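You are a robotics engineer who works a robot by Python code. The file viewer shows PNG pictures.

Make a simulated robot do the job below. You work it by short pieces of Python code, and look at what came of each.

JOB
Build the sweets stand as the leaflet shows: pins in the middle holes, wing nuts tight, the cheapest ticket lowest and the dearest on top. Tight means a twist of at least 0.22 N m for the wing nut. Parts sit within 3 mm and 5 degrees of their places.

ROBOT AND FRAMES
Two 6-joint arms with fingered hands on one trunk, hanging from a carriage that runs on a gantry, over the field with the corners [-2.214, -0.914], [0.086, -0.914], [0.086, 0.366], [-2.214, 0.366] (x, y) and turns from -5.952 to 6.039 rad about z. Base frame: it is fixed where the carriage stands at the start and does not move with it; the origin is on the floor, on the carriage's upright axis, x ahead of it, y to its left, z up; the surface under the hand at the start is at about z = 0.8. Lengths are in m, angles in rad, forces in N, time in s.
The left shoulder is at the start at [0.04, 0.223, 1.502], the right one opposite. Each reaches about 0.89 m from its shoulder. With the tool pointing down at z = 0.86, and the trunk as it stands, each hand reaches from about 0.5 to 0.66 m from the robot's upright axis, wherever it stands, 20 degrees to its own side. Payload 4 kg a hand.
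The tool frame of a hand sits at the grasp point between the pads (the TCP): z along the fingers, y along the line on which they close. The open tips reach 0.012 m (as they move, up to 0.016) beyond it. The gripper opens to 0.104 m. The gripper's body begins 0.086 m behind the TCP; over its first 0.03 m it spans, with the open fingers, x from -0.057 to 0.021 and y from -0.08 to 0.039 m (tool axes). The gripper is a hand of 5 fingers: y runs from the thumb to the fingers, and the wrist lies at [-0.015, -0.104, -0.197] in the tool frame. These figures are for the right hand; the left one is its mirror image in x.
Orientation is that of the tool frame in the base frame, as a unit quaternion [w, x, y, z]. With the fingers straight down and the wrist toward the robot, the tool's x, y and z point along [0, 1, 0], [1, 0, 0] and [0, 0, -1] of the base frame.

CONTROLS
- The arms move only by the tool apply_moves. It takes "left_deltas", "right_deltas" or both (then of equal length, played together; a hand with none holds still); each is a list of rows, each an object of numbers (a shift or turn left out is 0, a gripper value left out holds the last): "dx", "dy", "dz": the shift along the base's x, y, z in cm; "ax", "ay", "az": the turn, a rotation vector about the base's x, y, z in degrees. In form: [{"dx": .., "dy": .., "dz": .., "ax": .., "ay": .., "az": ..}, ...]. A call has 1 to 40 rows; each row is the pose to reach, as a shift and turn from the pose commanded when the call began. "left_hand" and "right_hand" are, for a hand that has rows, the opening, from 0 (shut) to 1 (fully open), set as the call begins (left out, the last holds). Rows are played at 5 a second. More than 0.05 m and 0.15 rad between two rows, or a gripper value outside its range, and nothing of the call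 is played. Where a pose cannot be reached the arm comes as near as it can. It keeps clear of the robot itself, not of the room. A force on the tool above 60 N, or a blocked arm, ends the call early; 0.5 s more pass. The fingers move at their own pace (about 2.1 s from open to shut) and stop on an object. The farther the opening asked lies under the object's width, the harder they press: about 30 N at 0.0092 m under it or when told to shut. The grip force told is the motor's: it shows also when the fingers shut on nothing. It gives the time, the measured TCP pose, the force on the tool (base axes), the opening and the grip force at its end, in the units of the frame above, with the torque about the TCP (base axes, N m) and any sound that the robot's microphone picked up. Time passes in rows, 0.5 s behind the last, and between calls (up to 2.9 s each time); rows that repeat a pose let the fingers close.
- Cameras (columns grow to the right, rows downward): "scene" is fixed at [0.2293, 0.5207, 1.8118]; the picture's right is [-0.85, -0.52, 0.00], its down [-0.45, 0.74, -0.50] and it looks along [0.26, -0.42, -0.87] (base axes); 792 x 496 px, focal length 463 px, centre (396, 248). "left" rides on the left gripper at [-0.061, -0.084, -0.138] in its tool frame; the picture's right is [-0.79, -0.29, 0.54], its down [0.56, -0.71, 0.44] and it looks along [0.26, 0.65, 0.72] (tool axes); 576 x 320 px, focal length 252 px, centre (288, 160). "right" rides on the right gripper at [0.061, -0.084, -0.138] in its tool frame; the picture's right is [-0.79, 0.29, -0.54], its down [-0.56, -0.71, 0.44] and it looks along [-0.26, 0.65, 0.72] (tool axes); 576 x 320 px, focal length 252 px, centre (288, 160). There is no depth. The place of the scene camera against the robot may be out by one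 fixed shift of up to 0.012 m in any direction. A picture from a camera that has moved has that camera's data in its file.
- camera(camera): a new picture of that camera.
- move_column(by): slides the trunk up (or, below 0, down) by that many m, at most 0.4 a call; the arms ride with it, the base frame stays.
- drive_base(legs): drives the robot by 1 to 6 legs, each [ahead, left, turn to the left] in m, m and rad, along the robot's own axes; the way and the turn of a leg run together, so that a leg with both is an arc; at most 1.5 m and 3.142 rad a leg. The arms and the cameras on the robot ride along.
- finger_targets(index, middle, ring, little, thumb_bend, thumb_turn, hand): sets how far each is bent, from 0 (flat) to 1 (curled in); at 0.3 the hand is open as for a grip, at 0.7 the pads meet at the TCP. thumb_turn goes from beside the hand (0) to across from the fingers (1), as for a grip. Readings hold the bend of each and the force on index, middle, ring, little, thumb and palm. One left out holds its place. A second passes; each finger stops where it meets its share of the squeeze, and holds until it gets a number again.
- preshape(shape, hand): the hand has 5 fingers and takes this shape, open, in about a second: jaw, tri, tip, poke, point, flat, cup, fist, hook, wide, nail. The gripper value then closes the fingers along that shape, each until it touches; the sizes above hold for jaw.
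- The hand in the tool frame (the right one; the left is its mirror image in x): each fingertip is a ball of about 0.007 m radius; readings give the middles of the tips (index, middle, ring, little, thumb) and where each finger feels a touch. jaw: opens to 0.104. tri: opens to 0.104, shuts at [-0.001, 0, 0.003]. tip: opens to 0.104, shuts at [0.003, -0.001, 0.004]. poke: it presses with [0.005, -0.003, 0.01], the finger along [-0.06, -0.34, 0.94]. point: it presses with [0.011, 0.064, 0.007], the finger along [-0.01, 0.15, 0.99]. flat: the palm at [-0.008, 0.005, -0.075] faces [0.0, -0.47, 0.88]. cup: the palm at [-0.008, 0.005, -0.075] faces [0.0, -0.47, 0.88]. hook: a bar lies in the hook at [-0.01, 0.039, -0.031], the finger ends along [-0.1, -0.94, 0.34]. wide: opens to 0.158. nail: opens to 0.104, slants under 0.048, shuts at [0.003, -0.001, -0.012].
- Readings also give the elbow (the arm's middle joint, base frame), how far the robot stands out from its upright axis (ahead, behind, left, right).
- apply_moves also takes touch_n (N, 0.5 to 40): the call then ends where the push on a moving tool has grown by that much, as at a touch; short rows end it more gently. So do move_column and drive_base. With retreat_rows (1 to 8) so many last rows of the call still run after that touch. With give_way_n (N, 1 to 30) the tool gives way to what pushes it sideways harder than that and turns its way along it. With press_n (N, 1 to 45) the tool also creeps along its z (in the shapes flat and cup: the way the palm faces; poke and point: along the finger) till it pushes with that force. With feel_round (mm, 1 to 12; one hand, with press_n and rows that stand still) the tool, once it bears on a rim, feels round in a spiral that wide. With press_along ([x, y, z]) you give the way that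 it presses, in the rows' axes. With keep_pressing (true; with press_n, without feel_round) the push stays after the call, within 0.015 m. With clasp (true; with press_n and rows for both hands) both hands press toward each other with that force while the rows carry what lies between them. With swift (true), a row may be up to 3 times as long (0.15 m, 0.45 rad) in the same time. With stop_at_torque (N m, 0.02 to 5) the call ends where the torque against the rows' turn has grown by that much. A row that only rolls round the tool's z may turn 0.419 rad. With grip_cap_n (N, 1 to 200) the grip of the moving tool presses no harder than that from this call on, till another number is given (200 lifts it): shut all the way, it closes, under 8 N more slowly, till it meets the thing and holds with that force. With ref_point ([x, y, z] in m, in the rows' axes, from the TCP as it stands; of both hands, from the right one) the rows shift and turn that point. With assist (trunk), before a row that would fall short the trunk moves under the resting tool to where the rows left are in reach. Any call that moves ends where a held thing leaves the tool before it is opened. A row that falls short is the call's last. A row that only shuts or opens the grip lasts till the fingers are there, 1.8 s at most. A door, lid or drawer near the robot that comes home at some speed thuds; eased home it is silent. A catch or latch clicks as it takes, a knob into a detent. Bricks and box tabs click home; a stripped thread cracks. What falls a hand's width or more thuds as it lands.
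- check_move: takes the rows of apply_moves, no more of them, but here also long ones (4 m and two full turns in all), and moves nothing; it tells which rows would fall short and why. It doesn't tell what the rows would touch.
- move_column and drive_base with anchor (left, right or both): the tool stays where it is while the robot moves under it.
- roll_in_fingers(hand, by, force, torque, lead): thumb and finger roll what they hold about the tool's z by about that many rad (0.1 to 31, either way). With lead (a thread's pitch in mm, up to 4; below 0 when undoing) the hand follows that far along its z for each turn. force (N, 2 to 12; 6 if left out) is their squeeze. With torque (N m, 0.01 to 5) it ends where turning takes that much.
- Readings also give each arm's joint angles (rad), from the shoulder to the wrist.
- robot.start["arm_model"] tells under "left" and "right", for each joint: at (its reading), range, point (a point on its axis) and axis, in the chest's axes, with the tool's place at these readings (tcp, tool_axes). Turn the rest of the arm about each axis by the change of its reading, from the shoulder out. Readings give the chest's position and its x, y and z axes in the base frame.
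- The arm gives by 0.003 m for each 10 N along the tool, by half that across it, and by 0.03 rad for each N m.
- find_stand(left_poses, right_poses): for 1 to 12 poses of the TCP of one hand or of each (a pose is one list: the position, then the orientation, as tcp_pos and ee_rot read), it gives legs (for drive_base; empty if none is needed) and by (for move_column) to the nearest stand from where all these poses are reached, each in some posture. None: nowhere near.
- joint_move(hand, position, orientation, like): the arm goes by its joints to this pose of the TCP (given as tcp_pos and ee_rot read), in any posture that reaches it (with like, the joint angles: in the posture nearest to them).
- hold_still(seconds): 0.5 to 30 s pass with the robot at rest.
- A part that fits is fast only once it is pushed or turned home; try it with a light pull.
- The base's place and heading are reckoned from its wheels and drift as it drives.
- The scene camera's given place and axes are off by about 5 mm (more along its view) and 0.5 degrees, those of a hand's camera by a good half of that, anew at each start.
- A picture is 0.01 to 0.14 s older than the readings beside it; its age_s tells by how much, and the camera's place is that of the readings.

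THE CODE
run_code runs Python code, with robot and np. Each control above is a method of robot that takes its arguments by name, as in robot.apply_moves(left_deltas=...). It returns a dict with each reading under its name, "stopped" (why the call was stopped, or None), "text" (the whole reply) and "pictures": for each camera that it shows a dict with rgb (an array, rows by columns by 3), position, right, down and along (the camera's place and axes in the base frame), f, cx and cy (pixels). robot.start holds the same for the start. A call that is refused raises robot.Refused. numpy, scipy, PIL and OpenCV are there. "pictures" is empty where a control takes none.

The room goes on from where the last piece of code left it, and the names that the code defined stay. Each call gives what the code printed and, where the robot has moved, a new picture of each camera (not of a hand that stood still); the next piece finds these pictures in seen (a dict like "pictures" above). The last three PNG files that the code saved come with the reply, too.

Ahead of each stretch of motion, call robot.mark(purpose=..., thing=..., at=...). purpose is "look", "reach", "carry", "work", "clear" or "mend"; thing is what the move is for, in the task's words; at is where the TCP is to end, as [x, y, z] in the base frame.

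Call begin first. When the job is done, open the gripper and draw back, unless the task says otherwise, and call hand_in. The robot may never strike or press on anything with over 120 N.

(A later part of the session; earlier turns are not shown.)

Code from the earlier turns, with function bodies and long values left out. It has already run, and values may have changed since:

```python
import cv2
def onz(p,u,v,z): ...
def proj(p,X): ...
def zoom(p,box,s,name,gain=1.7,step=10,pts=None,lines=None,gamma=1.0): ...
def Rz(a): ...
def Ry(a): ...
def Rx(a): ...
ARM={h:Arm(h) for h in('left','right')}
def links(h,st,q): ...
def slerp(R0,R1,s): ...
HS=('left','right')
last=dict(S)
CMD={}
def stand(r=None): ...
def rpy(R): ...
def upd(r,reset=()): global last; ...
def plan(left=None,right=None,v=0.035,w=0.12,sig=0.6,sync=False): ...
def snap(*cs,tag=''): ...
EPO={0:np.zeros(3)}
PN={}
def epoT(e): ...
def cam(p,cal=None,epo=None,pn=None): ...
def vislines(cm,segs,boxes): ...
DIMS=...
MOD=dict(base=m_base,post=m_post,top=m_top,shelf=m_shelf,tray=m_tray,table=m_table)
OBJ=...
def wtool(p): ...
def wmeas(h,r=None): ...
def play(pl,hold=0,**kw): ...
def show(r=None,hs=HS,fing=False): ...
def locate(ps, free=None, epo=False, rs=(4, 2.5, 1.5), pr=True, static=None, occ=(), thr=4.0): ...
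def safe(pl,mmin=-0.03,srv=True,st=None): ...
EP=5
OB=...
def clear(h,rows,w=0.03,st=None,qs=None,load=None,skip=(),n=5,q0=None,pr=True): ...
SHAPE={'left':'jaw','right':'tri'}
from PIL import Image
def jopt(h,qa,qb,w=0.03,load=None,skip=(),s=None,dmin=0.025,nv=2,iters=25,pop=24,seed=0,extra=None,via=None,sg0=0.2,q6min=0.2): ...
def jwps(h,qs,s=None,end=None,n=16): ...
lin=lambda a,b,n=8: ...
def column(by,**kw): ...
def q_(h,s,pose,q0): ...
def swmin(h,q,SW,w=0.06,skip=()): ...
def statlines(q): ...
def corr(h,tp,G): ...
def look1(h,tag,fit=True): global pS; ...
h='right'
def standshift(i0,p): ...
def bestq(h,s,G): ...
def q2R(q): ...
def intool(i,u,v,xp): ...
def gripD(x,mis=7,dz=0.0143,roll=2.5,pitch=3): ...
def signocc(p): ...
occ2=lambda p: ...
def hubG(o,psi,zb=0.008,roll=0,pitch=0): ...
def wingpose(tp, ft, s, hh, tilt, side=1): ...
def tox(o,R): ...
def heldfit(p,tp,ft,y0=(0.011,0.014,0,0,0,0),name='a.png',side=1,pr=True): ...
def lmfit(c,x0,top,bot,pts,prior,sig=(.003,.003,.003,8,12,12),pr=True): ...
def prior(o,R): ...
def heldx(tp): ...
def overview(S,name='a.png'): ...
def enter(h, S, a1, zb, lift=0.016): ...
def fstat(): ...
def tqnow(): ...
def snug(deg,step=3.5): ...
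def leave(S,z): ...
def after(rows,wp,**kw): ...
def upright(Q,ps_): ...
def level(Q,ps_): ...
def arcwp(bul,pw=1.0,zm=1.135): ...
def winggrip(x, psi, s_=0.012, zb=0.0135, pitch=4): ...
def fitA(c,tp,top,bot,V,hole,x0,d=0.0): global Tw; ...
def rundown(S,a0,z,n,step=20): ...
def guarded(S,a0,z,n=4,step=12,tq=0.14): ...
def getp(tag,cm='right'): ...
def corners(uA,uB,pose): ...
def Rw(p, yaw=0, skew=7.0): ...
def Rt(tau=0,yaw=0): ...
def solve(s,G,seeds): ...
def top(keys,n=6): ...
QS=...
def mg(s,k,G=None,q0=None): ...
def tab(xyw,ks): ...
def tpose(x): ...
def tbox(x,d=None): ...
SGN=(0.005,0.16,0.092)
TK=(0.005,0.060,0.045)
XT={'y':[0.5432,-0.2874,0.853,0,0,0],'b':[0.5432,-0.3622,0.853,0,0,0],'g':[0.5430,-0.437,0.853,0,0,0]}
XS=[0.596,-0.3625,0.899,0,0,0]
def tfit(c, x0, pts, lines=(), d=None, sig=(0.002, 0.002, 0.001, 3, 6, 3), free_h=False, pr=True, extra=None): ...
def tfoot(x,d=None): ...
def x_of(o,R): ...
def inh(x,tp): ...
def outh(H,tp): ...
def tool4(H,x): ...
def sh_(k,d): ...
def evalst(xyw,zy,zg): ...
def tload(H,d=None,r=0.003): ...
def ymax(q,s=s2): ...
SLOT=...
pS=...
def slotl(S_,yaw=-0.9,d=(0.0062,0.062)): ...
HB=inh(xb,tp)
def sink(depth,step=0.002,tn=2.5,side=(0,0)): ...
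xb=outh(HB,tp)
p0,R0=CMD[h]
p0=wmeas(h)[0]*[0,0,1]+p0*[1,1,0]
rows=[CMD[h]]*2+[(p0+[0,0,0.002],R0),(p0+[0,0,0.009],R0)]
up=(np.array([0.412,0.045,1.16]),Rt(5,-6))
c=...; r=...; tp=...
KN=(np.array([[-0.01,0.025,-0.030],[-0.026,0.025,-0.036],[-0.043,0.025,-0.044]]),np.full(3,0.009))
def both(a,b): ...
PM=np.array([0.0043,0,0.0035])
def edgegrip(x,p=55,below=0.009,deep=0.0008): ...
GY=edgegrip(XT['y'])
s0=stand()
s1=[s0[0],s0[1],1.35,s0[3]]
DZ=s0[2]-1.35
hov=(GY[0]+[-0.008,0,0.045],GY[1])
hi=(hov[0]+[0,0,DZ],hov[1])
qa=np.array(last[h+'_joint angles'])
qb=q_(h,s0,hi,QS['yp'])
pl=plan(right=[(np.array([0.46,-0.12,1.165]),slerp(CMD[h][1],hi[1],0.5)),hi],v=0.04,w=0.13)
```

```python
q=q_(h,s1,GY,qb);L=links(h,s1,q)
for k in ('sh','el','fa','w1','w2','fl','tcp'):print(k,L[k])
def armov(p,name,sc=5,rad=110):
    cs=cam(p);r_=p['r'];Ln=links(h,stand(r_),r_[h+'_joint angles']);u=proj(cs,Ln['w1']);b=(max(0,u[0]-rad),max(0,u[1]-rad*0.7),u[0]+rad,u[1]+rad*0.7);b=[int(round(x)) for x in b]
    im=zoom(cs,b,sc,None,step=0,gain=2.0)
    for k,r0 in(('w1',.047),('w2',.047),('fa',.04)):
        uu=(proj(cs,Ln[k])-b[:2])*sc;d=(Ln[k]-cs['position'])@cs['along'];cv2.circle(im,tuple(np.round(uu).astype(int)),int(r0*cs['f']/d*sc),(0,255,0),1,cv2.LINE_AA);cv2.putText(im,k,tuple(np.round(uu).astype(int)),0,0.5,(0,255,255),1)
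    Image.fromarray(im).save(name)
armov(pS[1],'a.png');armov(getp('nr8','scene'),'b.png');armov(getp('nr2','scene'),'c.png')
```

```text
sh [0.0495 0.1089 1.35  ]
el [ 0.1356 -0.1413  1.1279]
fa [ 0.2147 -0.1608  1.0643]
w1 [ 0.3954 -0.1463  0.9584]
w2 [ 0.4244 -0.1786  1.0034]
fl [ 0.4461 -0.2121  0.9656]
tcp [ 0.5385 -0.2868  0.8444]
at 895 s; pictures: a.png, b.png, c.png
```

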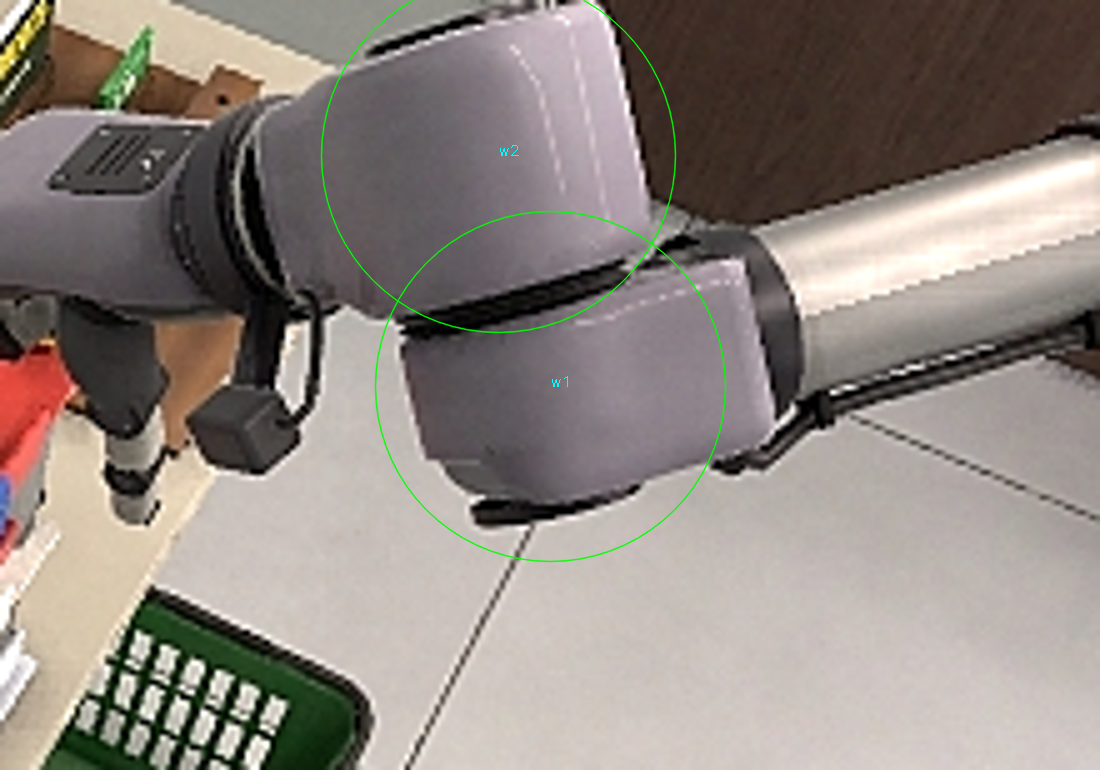

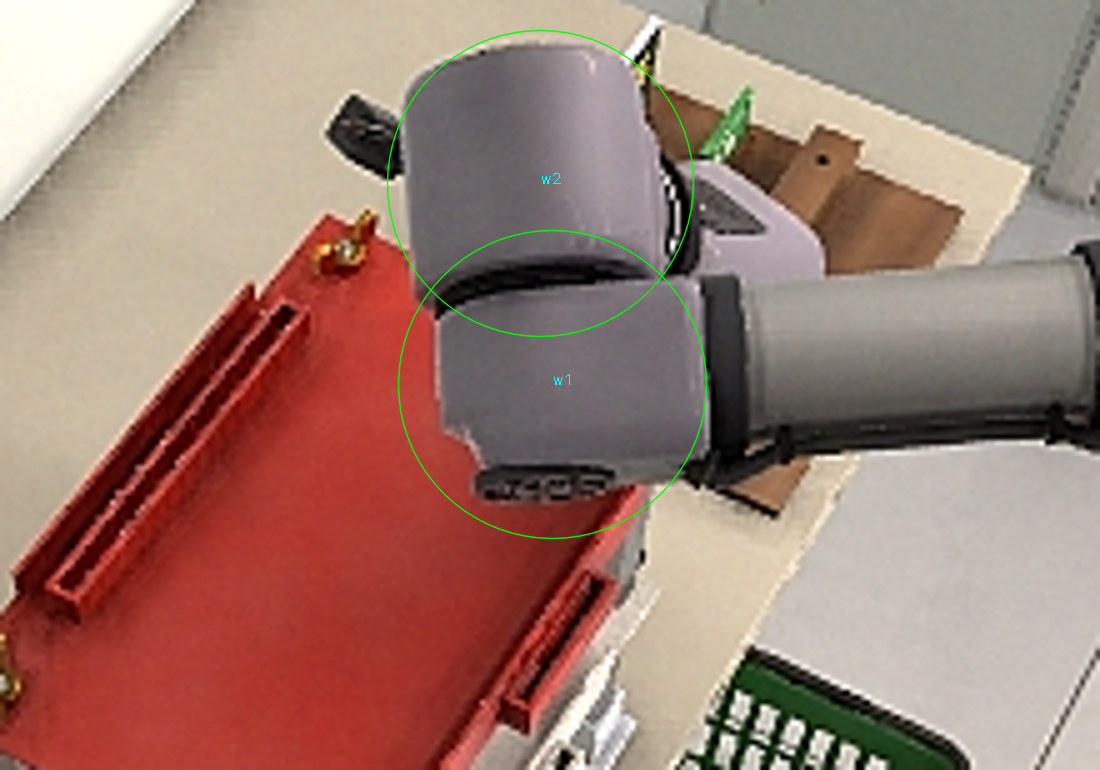

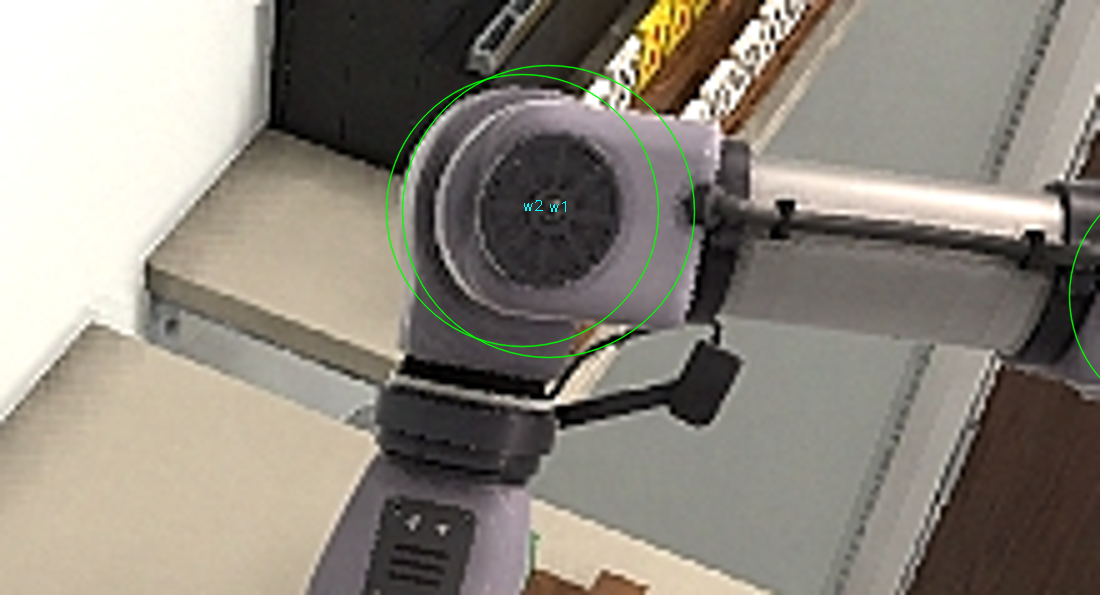

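```python
qs=jopt(h,qa,qb,0.1,load=KN,dmin=0.04,iters=20)
W_=jwps(h,qs,end=hi)
pl=plan(right=W_,v=0.04,w=0.13)
safe(pl);clear(h,pl[h],0.1,load=KN)
for p_,R_ in [x[:2] for x in pl[h][::2]]:print(p_,rpy(R_))
```

```text
jopt right cost 0.61 len 0.36 rot 1.70 slack 0.004 margin 0.26
  right 16 rows m 0.26 |q6| 0.93 dq 0.18 end [-0.5   1.06  0.    1.37  0.17 -0.95  2.74]
  clear right tkB-hand24 45mm@2; nutNR-hand24 49mm@5; redTl-hand24 55mm@3; post-1-1-hand24 55mm@4; redT-hand24 68mm@5
[0.4142 0.0403 1.1601] [ 0.  -4.9 -6.8]
[ 0.4449 -0.016   1.1586] [  0.5  -5.  -17.2]
[ 0.4805 -0.0873  1.1561] [  2.4  -7.  -30.5]
[ 0.5087 -0.1539  1.1584] [  7.5  -9.3 -44.8]
[ 0.5256 -0.2046  1.1619] [ 14.9  -9.5 -59. ]
[ 0.5328 -0.2408  1.1614] [ 22.7  -7.  -72.6]
[ 0.5334 -0.2677  1.1557] [ 29.7  -2.2 -85.5]
[ 0.5308 -0.2855  1.148 ] [ 34.4   2.8 -95.3]
at 897 s; pictures: scene
```

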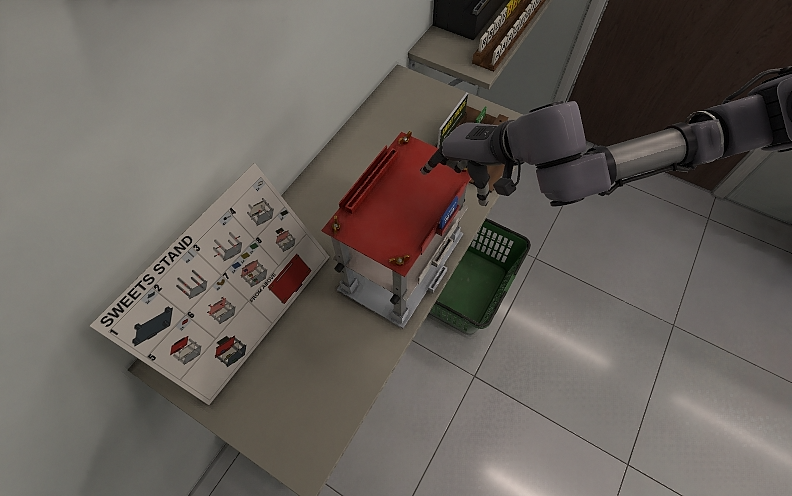

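```python
r=play(pl,right_hand=0.076/0.104);show(r,hs=[h])
if not r['stopped']:
    qn=last[h+'_joint angles'];s0=stand();s1=[s0[0],s0[1],1.35,s0[3]]
    d=swmin(h,qn,lin(s0,s1,14),0.076);print(d)
    if d>0.02:
        r=column(float(1.35-s0[2]))
        pS=snap(h,'scene',tag='yel_hov');locate(pS[:1],rs=(6,3,2,1.5));tp=wtool(pS[0]);c=cam(pS[0]);print(tp[0],PN.get(pS[0]['i']));show(hs=[h],fing=True)
        zoom(c,(170,130,370,320),6,'a.png',step=20,gain=2.2,lines=sum([vislines(c,*tbox(XT[k])) for k in 'yg'],[])+vislines(c,*tbox(XS,SGN)))
```

```text
t 902.3 stopped: None | stand [-0.084  0.292  1.608  0.451]
  right [ 0.5313 -0.2848  1.149 ] [ 34.4   3.4 -96.1] err [0.8 2.  1.7] [ 0.2  0.3 -0.1] F [0.3, -0.9, -0.1] T [-0.01, -0.02, 0.0] w 0.076 g 0.1 q [-0.51  1.07  0.    1.38  0.18 -0.95  2.74]
   stops so far: 1, the hardest at 65 N
0.03230271450069977
t 906.1 stopped: None | stand [-0.084  0.292  1.352  0.451]
  left [0.391  0.7311 0.9824] [-23.8  50.1  93.3] err [-0.7  1.6  1.4] [-0.1 -0.  -0. ] F [0.9, 0.2, 0.3] T [0.0, 0.01, 0.05] w 0.0657 g 0.1 q [ 0.57  0.01  0.    1.46  0.3  -1.78  1.57]
  right [ 0.5304 -0.2863  0.891 ] [ 34.4   3.4 -96.1] err [-0.1  0.5  1.6] [ 0.2  0.3 -0.1] F [0.6, 0.3, 0.1] T [0.02, -0.02, -0.02] w 0.076 g 0.0 q [-0.5   1.06  0.    1.37  0.17 -0.94  2.74]
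   stops so far: 1, the hardest at 65 N
epo [ 0.0023  0.0006 -0.0082] r/TR:13(0.22)
[ 0.5307 -0.2847  0.8894] [-0.      0.0008 -0.0006  0.0011  0.0002  0.0003]
t 906.1 stopped: None | stand [-0.084  0.292  1.352  0.451]
  right [ 0.5304 -0.2863  0.891 ] [ 34.4   3.4 -96.1] err [-0.1  0.5  1.6] [ 0.2  0.3 -0.1] F [0.6, 0.3, 0.1] T [0.02, -0.02, -0.02] w 0.076 g 0.0 q [-0.5   1.06  0.    1.37  0.17 -0.94  2.74]
    ff [0.0, 0.0, 0.0, 0.1, 0.0, 0.1] tips [[0.0099, 0.0447, 0.0039], [-0.0093, -0.003, -0.0466], [-0.0258, -0.0069, -0.0555], [-0.0417, -0.0095, -0.0624], [0.0003, -0.0466, 0.0031]]
   stops so far: 1, the hardest at 65 N
at 906 s; pictures: scene, right, left, a.png
```

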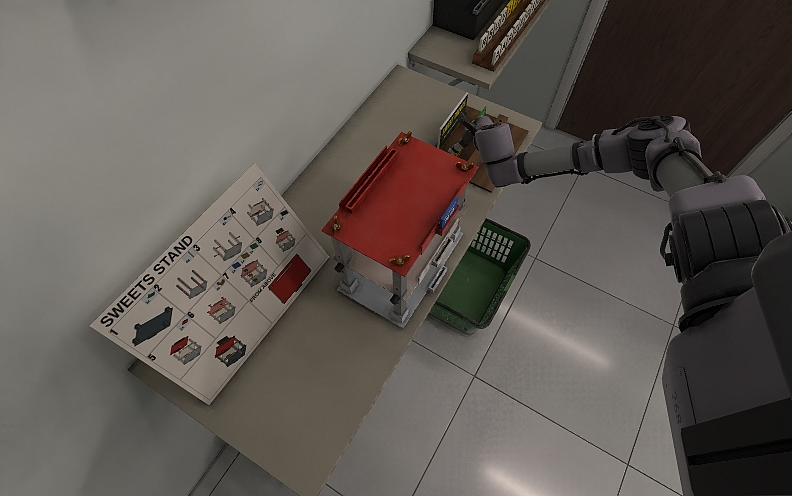

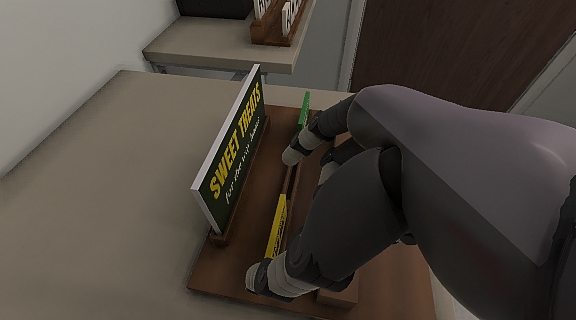

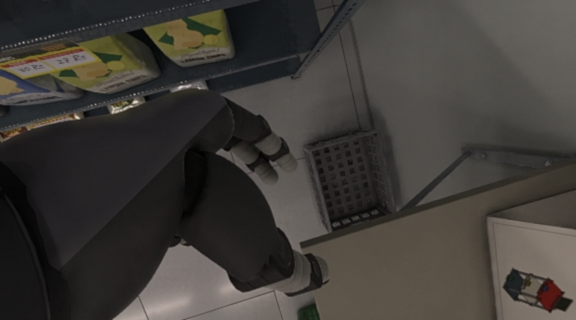

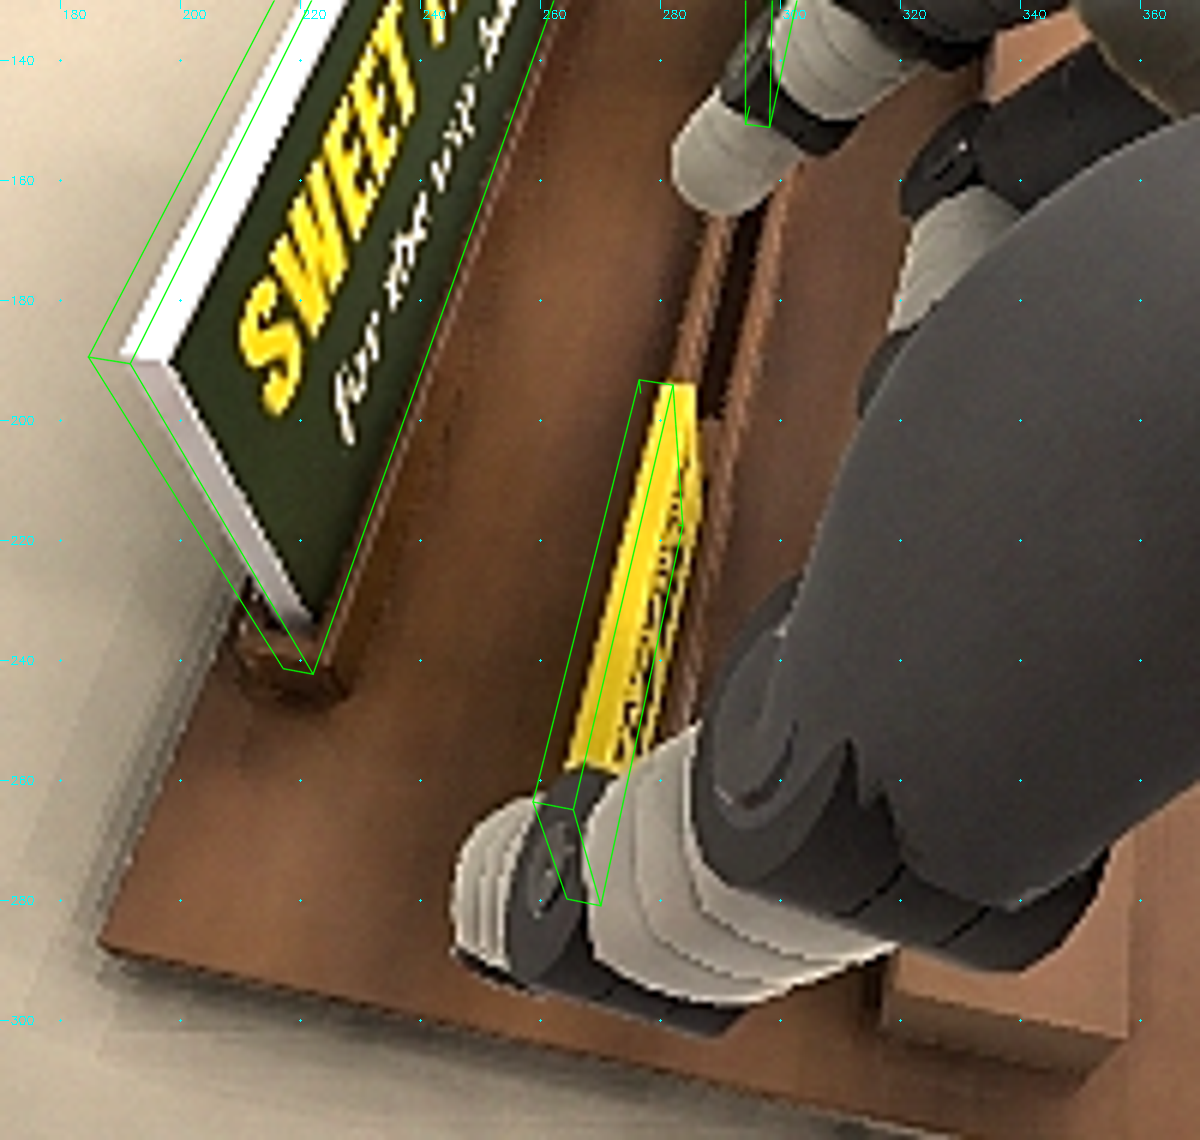

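```python
MOD['tick']=lambda x,d:tbox(x);DIMS['tick']=None;MOD['signm']=lambda x,d:tbox(x,SGN);DIMS['signm']=None
def topmodel(x,d,hide):
    # only the part that shows above the pocket
    return tbox(x,(d[0],d[1],d[2]-hide))
MOD['tick']=lambda x,d:topmodel(x,TK,0.016);MOD['signm']=lambda x,d:topmodel(x,SGN,0.018)
OBJ['YT']=['tick',np.array(XT['y']),470,10**6];OBJ['GT']=['tick',np.array(XT['g']),470,10**6];OBJ['SG']=['signm',np.array(XS),470,10**6]
pY=pS[0]
pts=[(np.array([0.5457,-0.3174,0.853]),(280.3,193.7)),(np.array([0.5407,-0.3174,0.853]),(285.8,194.0)),(np.array([0.5985,-0.2825,0.899]),(189.5,189.6)),(np.array([0.5935,-0.2825,0.899]),(197.6,190.3)),(np.array([0.6142,-0.2374,0.8082]),(186.7,287))]
for X,u in pts:print(np.round((onz(c,*u,X[2])-X)*1000,1))
E0=EPO[EP].copy()
locate([pY,getp('blue_done'),getp('blue_over')],epo=True,rs=(7,4,2,1.5),static=['TR','SG','B','TT','SHs'])
c=cam(pY);print(PN[pY['i']],PN[getp('blue_done')['i']])
for X,u in pts:print(np.round((onz(c,*u,X[2])-X)*1000,1))
zoom(c,(170,50,370,320),5,'a.png',step=20,gain=2.2,lines=statlines(pY))
```

```text
[-3.3 -0.2  0. ]
[-3.1 -0.7  0. ]
[-3.2 -0.5  0. ]
[-3.8 -0.9  0. ]
[-4.7 -2.5  0. ]
epo [ 0.0033  0.0018 -0.0047] r/TR:23(0.14) r/SG:58(0.48) r/B:42(0.43) r/SHs:28(0.06) r/TT:129(0.21) r/B:31(0.41) r/SHs:25(0.06) r/TT:96(0.32)
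[ 0.0008  0.0015  0.0006  0.0001 -0.      0.0012] [-0.0002 -0.0007 -0.0011  0.     -0.0001 -0.0016]
[-0.1  1.1  0. ]
[0.1 0.5 0. ]
[0.4 1.1 0. ]
[-0.3  0.7  0. ]
[-1.5 -0.4  0. ]
at 906 s; pictures: a.png
```

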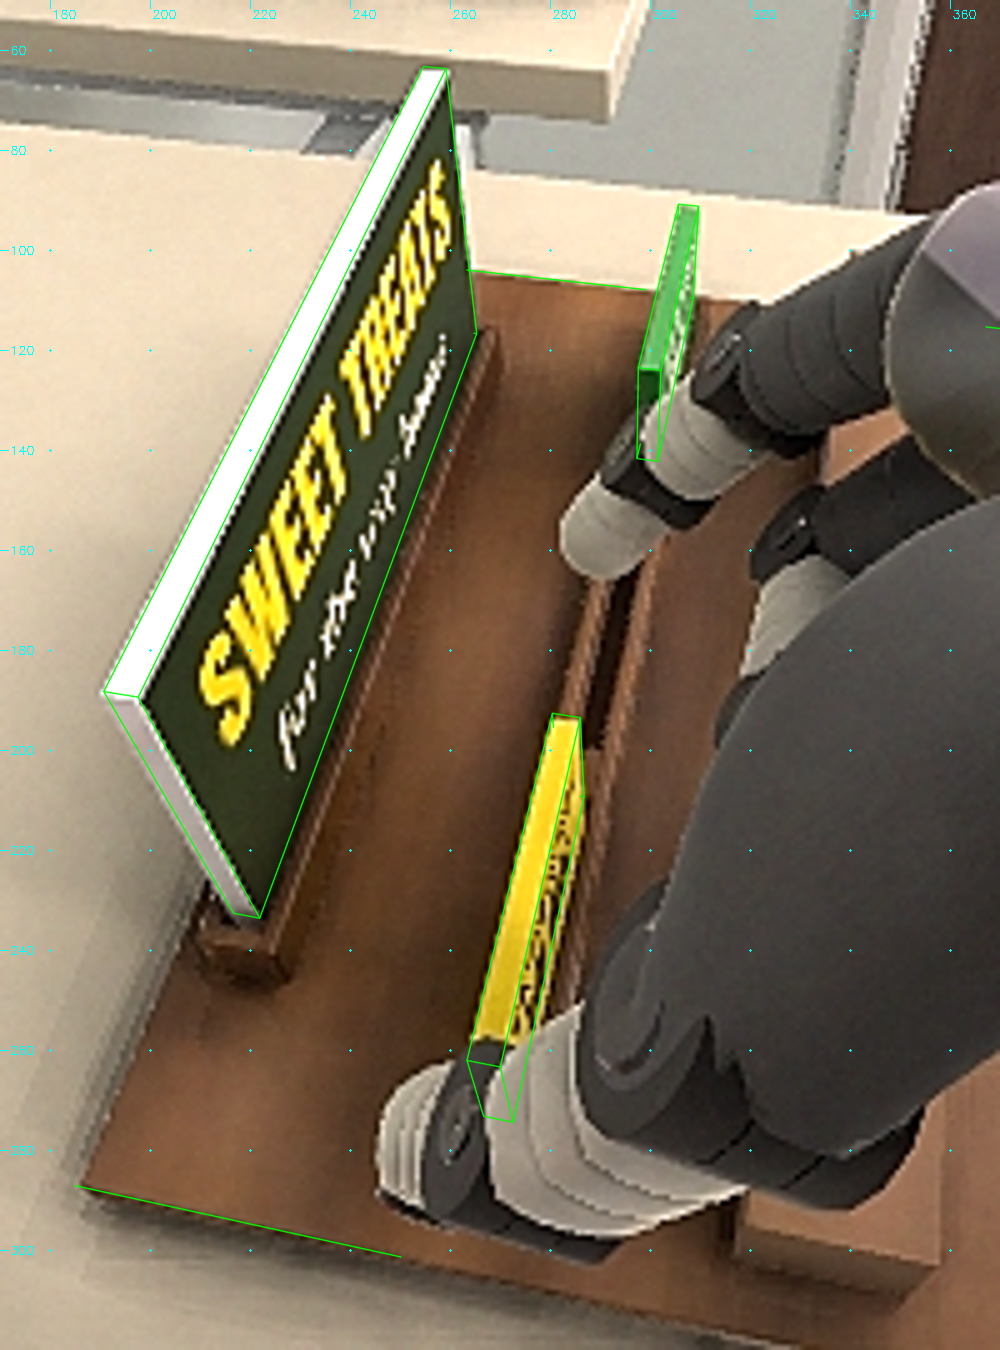

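```python
def reepo(E0):
    R0,t0=epoT(E0);R1,t1=epoT(EPO[EP])
    for h_ in HS:CMD[h_]=(R1@R0.T@(CMD[h_][0]-t0)+t1,R1@R0.T@CMD[h_][1])
reepo(E0)
PM=np.array([0.0046,-0.0005,0.0035])
def edgegrip(x,p=55,below=0.009,deep=0.0008):
    o,R=tpose(x);Rt_=R@Rw(p,0,7.0)@Rx(-0.7);return (o+R@[deep,0,-below]-Rt_@PM,Rt_)
tp=wtool(pY);GY=edgegrip(XT['y']);Gc=corr(h,tp,GY)
pl=plan(right=[(Gc[0]+[-0.001,0,0.012],Gc[1],0.016),(Gc[0],Gc[1],0.007)],sig=0.5)
safe(pl);clear(h,pl[h],0.076,load=KN)
r=play(pl);show(r,hs=[h],fing=True)
def tipw_(tp,idx=(0,4)):return [tp[0]+tp[1]@np.array(last[h+'_fingertips'][i]) for i in idx]
tp=look1(h,'yel_down');c=cam(pS[0]);print(tp[0],PN.get(pS[0]['i']),tipw_(tp))
zoom(c,(220,120,340,310),7,'a.png',step=20,gain=2.2,lines=statlines(pS[0]),pts=tipw_(tp))
```

```text
right 6 rows m 0.29 |q6| 0.85 dq 0.07 end [-0.27  0.86  0.    1.13  0.02 -0.85  2.59]
  clear right tkY-hand24 4mm@5; rack-load2 5mm@5; rack-hand19 9mm@5; tkwall-hand0 10mm@5; tkY-load0 23mm@5
t 907.7 stopped: None | stand [-0.084  0.292  1.352  0.451]
  right [ 0.5378 -0.2908  0.8443] [ 35.2   3.3 -96.4] err [ 0.6 -0.6  1.2] [-0.  -0.1 -0.3] F [0.2, 0.1, -0.8] T [-0.03, 0.02, 0.04] w 0.076 g 0.0 q [-0.28  0.87  0.    1.13  0.03 -0.85  2.59]
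    ff [0.1, 0.0, 0.0, 0.1, 0.1, 0.0] tips [[0.0099, 0.0447, 0.0039], [-0.0093, -0.003, -0.0466], [-0.0258, -0.0069, -0.0555], [-0.0417, -0.0095, -0.0624], [0.0003, -0.0466, 0.0031]]
   stops so far: 1, the hardest at 65 N
[ 0.5408 -0.2892  0.8445] [0.0017 0.0009 0.0001 0.0004 0.0004 0.0009] [array([ 0.5461, -0.3349,  0.8444]), array([ 0.5479, -0.2431,  0.8448])]
at 908 s; pictures: scene, right, a.png
```

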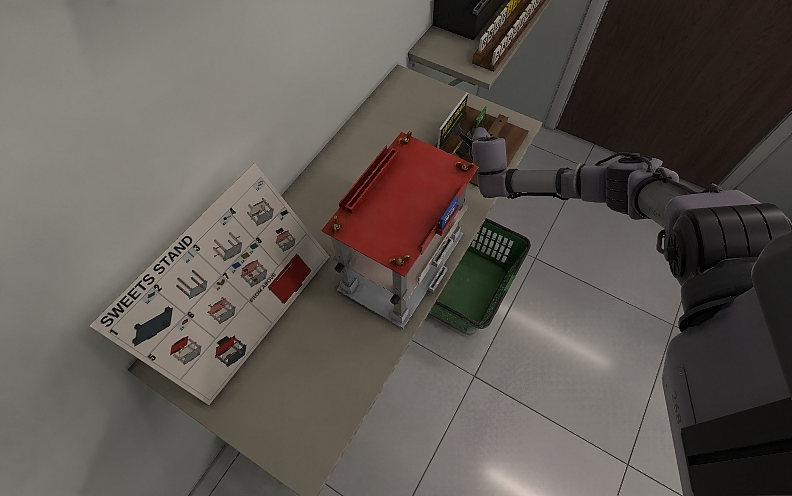

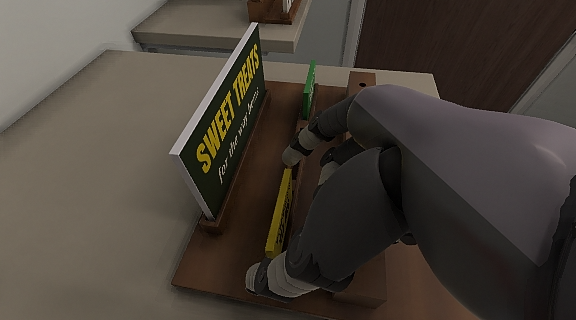

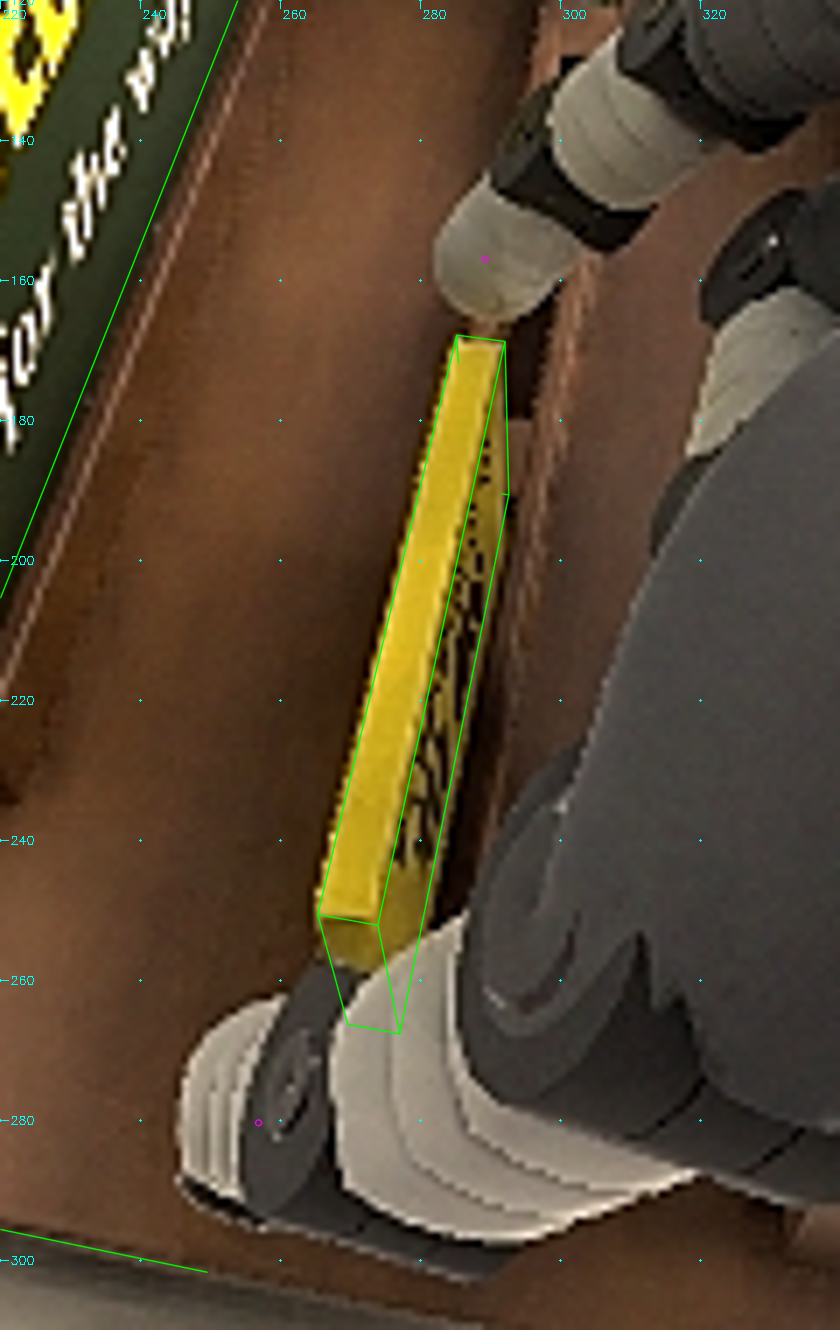

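```python
p0,R0=CMD[h];G1=(p0+[-0.0026,0.0014,0],R0)
r=play({h:[G1]*7},right_hand=0.0,grip_cap_n=6);show(r,hs=[h],fing=True);print(r.get('right_touch'))
tp0=look1(h,'yel_shut');c=cam(pS[0]);print(tp0[0],PN.get(pS[0]['i']),tipw_(tp0))
zoom(c,(220,120,340,310),7,'a.png',step=20,gain=2.2,lines=statlines(pS[0]),pts=tipw_(tp0))
```

```text
t 909.6 stopped: None | stand [-0.084  0.292  1.352  0.451]
  right [ 0.5357 -0.2887  0.8442] [ 35.1   3.4 -96.4] err [1.1 0.1 1.1] [ 0.1  0.  -0.3] F [-0.5, -0.5, 0.9] T [0.04, 0.01, -0.01] w 0.0565 g 5.8 q [-0.3   0.87  0.    1.15  0.03 -0.86  2.61]
    ff [5.6, 0.0, 0.0, 0.0, 5.7, 0.1] tips [[0.0093, 0.0329, 0.0045], [-0.0101, -0.0033, -0.054], [-0.0264, -0.0059, -0.062], [-0.0423, -0.0096, -0.0668], [0.0, -0.0376, 0.0031]]
   stops so far: 1, the hardest at 65 N
[[0.0084, 0.0278, 0.0046], None, None, None, [-0.0005, -0.0306, 0.0027]]
[ 0.5369 -0.2876  0.8449] [ 0.0008  0.0003  0.0007 -0.0008  0.      0.0018] [array([ 0.5434, -0.3214,  0.8446]), array([ 0.5428, -0.2503,  0.8446])]
at 910 s; pictures: scene, right, a.png
```

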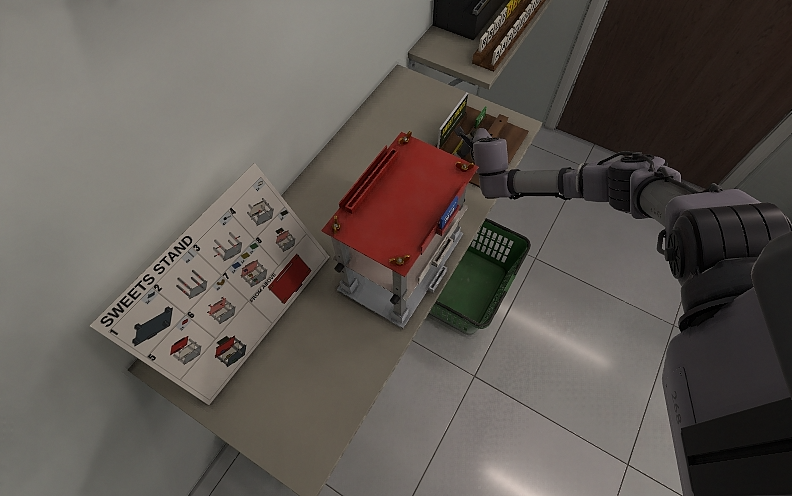

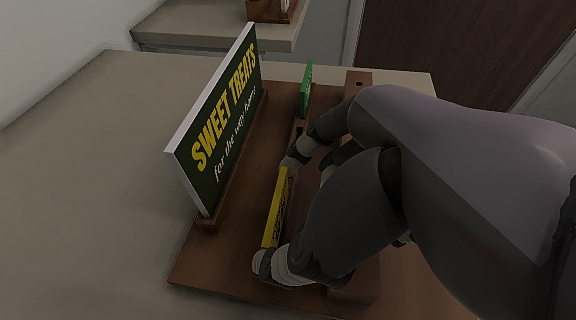

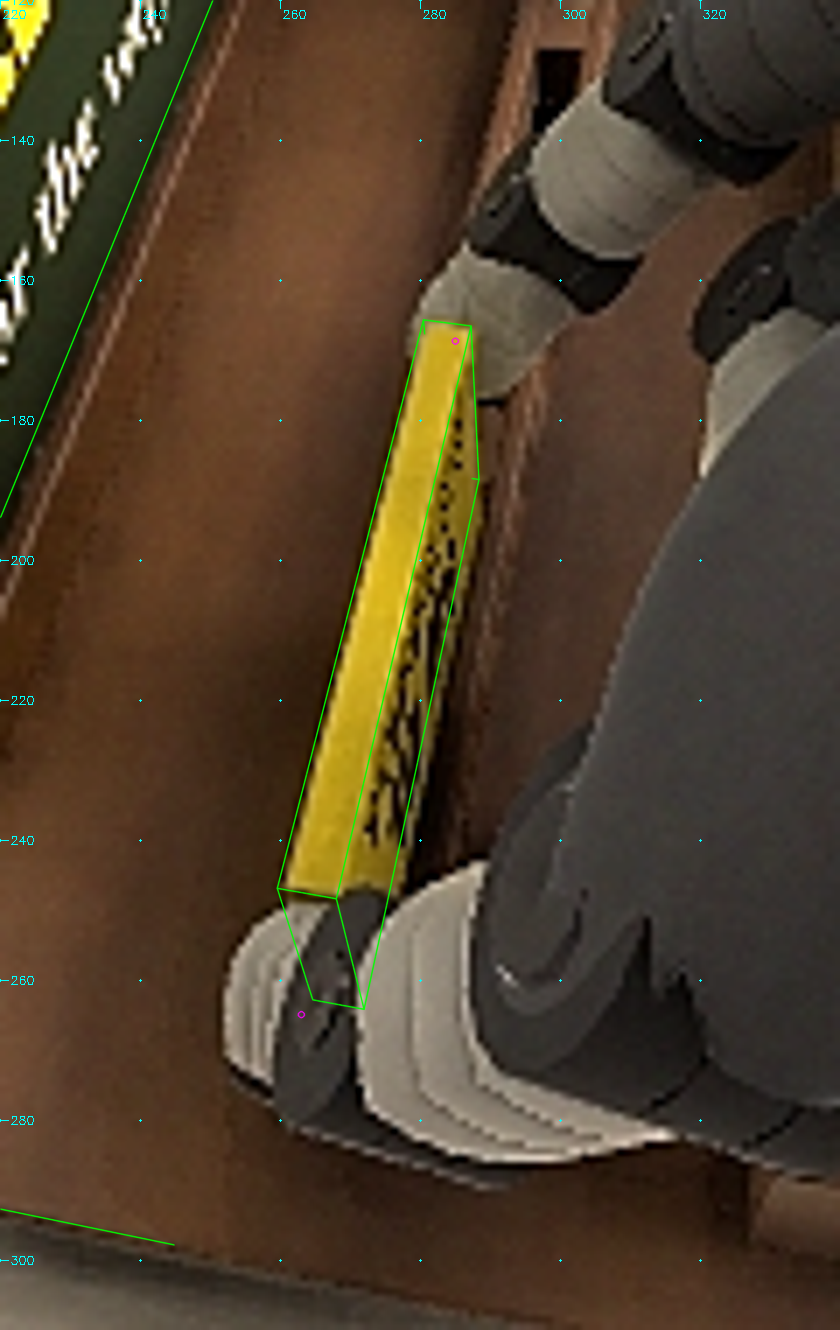

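```python
robot.mark(purpose='carry',thing='ticket TOFFEES 10',at=[0.404,0.064,0.975])
OBJ['YT'][3]=pS[1]['i'];OB.pop('tkY')
p0,R0=CMD[h]
pl=plan(right=[(p0+[0,0,0.02],R0,0.007),(p0+[-0.012,0,0.052],R0,0.016)],sig=0.5);safe(pl)
r=play(pl);show(r,hs=[h],fing=True);print(r.get('right_touch'))
tp=look1(h,'yel_up');c=cam(pS[0])
HY=inh([0.5428,-0.2866,0.853,-0.5,0,0],tp0)
Image.fromarray(np.hstack([zoom(c,(240,155,310,285),9,None,step=10,gain=2.2),zoom(c,(240,155,310,285),9,None,step=10,gain=2.2,lines=vislines(c,*tbox(outh(HY,tp))))])).save('a.png')
```

```text
right 7 rows m 0.18 |q6| 0.86 dq 0.09 end [-0.58  1.11  0.    1.41  0.18 -0.94  2.83]
t 911.4 stopped: None | stand [-0.084  0.292  1.352  0.451]
  right [ 0.5221 -0.2875  0.8946] [ 35.1   3.2 -96.3] err [-0.5  1.3 -0.5] [-0.1  0.  -0.2] F [0.0, -0.5, 0.2] T [0.02, -0.02, -0.01] w 0.0559 g 6.0 q [-0.6   1.12  0.    1.41  0.18 -0.93  2.85]
    ff [5.5, 0.0, 0.0, 0.0, 5.6, 0.0] tips [[0.0093, 0.0329, 0.0045], [-0.0103, -0.0025, -0.0582], [-0.0264, -0.0046, -0.0649], [-0.0424, -0.0076, -0.0699], [0.0, -0.0376, 0.0031]]
   stops so far: 1, the hardest at 65 N
[[0.0073, 0.0286, 0.0042], None, None, None, [0.0004, -0.0313, 0.003]]
at 911 s; pictures: scene, right, a.png
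```

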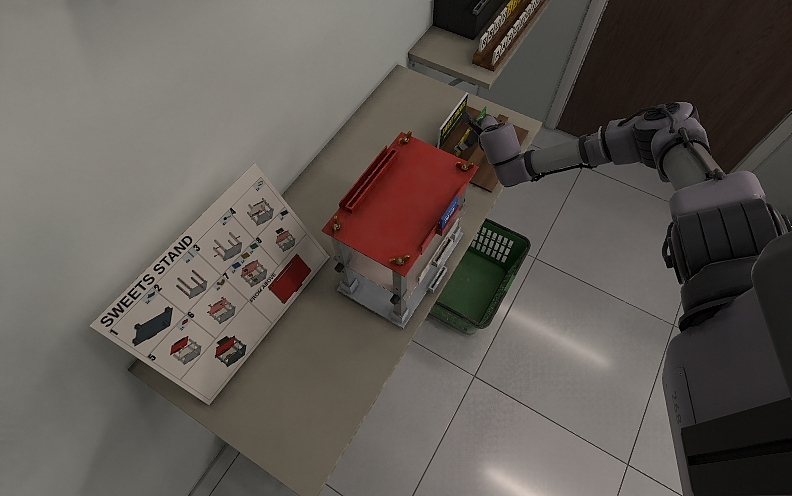

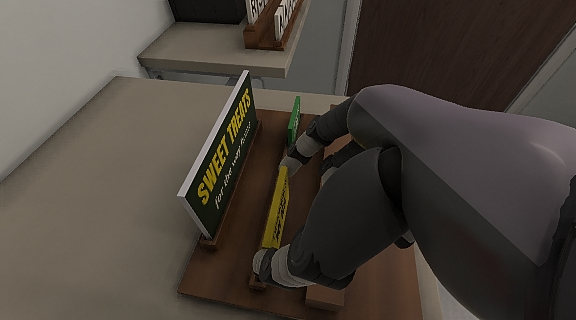

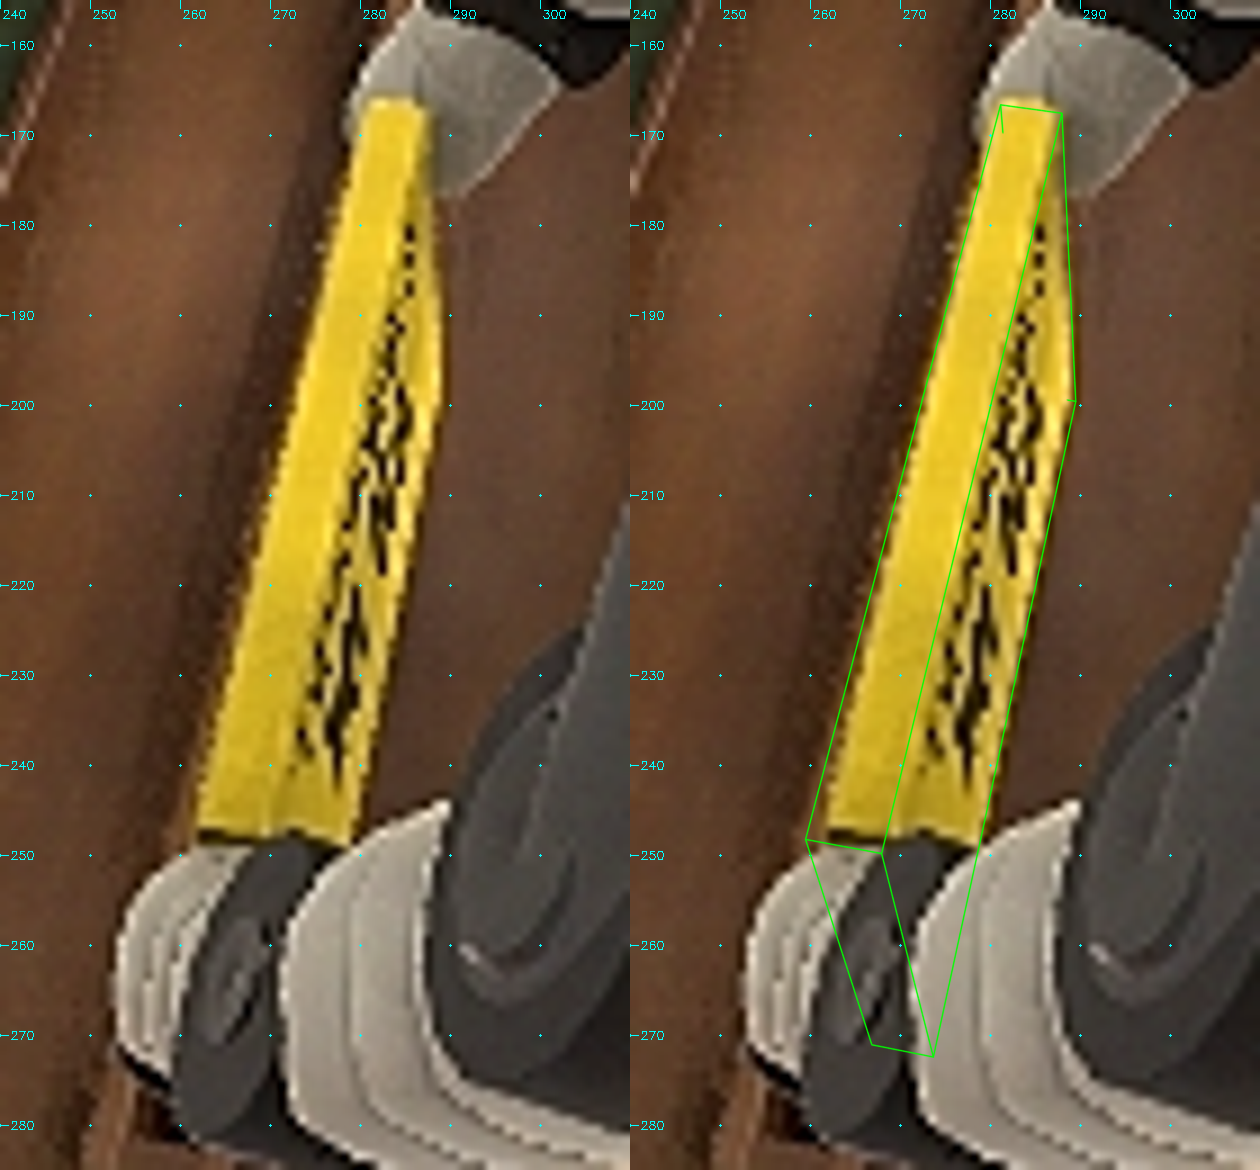

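```python
ptsy=[((1,-1,0),(280.5,165.7)),((-1,-1,0),(287.3,166.3)),((1,1,0),(261.7,247.0)),((-1,1,0),(270,247.8)),((-1,-1,1),(289.2,199.5))]
lny=[((-1,-1,1),(-1,1,1),[(279.2,246),(284,223)])]
xy=tfit(c,outh(HY,tp),ptsy,lny,sig=(.001,.001,.0005,2,5,1));HY=inh(xy,tp);print(tfoot(xy))
s0=stand();LD=both(tload(HY),KN)
def footG(H,F,yaw,lean=0,roll=0,d=None):
    R=Rz(yaw)@Ry(lean)@Rx(roll);return tool4(H,[*(np.array(F)+R@[0,0,(d or TK)[2]]),yaw,lean,roll])
Gpre=footG(HY,SLOT['shelf']+[-0.014,-0.003,0.012],-0.85);Gat=footG(HY,SLOT['shelf']+[0,0,0.0035],-0.85);Gin=footG(HY,SLOT['shelf']+[0,0,-0.014],-0.85)
for nm,G_ in(('pre',Gpre),('at',Gat),('in',Gin)):
    q=q_(h,s0,G_,QS['ys']);print(nm,G_[0],np.round(q,2),round(ARM[h].margin(q),2),end='');clear(h,[G_],0.07,st=s0,qs=[q],load=KN)
qa=np.array(last[h+'_joint angles']);qb=q_(h,s0,Gpre,QS['ys']);Rg=CMD[h][1]
def keep(Q,ps_):return 1.0*sum(max(0,np.arccos(np.clip((R@HY[1])[2,2],-1,1))-0.1)**2 for _,R in ps_)
qs=jopt(h,qa,qb,0.06,load=LD,dmin=0.035,iters=30,extra=keep,nv=3)
W_=jwps(h,qs,end=Gpre,n=20)
pl=plan(right=W_,v=0.03,w=0.1,sig=0.8)
safe(pl);clear(h,pl[h],0.06,load=LD)
for p_,R_ in [x[:2] for x in pl[h][::2]]:print(p_,np.round(outh(HY,(p_,R_))[3:],1))
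```

```text
[ 0.5292 -0.286   0.9038  0.9932 -0.3646  0.6299] +- [0.0002 0.0002 0.0004 0.235  0.2773 0.3164] h 0.0450 cost 4.5 [ 0.4  0.2  0.4  0.7 -0.7 -0.7 -0.1  0.7 -1.5 -0.9 -1.2 -0.1 -0.2 -0.9  0.3  0.7 -0.1  0.7  0. ]
[ 0.5294 -0.2855  0.8588]
pre [0.3888 0.0609 1.0013] [-0.19 -0.    0.    2.21 -0.86 -1.82  2.07] 0.19  clear right redTh-hand27 26mm@0; redTl-hand26 32mm@0; tkB-hand27 33mm@0; redT-hand27 37mm@0; shelf-hand24 37mm@0
at [0.4028 0.0639 0.9928] [-0.16  0.01  0.    2.16 -0.84 -1.81  2.1 ] 0.2  clear right redTh-hand27 18mm@0; redTl-hand27 22mm@0; shelf-hand24 25mm@0; redT-hand27 25mm@0; tkB-hand27 26mm@0
in [0.4028 0.0639 0.9753] [-0.18  0.01  0.    2.12 -0.83 -1.76  2.14] 0.21  clear right shelf-hand24 8mm@0; shelfH-hand24 15mm@0; shelf2-hand24 23mm@0; redTl-hand27 27mm@0; redTh-hand27 27mm@0
  jopt right cost 2.09 len 0.88 rot 1.29 slack -0.041 margin 0.11
  right 33 rows m 0.11 |q6| 0.94 dq 0.13 end [-0.19 -0.    0.    2.21 -0.86 -1.82  2.07]
  clear right table-load3 -9mm@5; tray-load2 -4mm@5; rack-load18 -2mm@3; tray-hand24 4mm@6; table-hand24 5mm@6
[ 0.5211 -0.2889  0.8941] [ 1.1 -0.2  0.6]
[ 0.4931 -0.2906  0.8757] [0.5 2.2 0.5]
[ 0.4434 -0.2936  0.8437] [-0.7  6.6  0.3]
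[ 0.3905 -0.2957  0.8158] [-1.9 10.8 -0.1]
[ 0.3356 -0.2963  0.7919] [-3.  14.8 -0.8]
[ 0.2797 -0.2911  0.7719] [-3.5 17.7 -1.6]
[ 0.237  -0.2643  0.7539] [-1.2 17.3 -1.9]
[ 0.2381 -0.2108  0.7456] [ 4.4 12.4 -1.7]
[ 0.26   -0.1557  0.7503] [ 9.8  7.1 -1.8]
[ 0.2812 -0.1029  0.7673] [14.2  2.6 -2.7]
[ 0.2905 -0.0569  0.8012] [16.7  0.  -4. ]
[ 0.2811 -0.0289  0.8511] [15.7  0.9 -4.6]
[ 0.2668 -0.0134  0.9053] [12.2  4.9 -3.3]
[0.2907 0.0096 0.9456] [ 7.5  6.2 -1.8]
[0.3386 0.0345 0.9708] [ 3.3  3.4 -1.1]
[0.3797 0.0559 0.9953] [-0.1  0.6 -0.3]
[0.3888 0.0609 1.0013] [-0.8  0.   0. ]
at 911 s; pictures: scene
```

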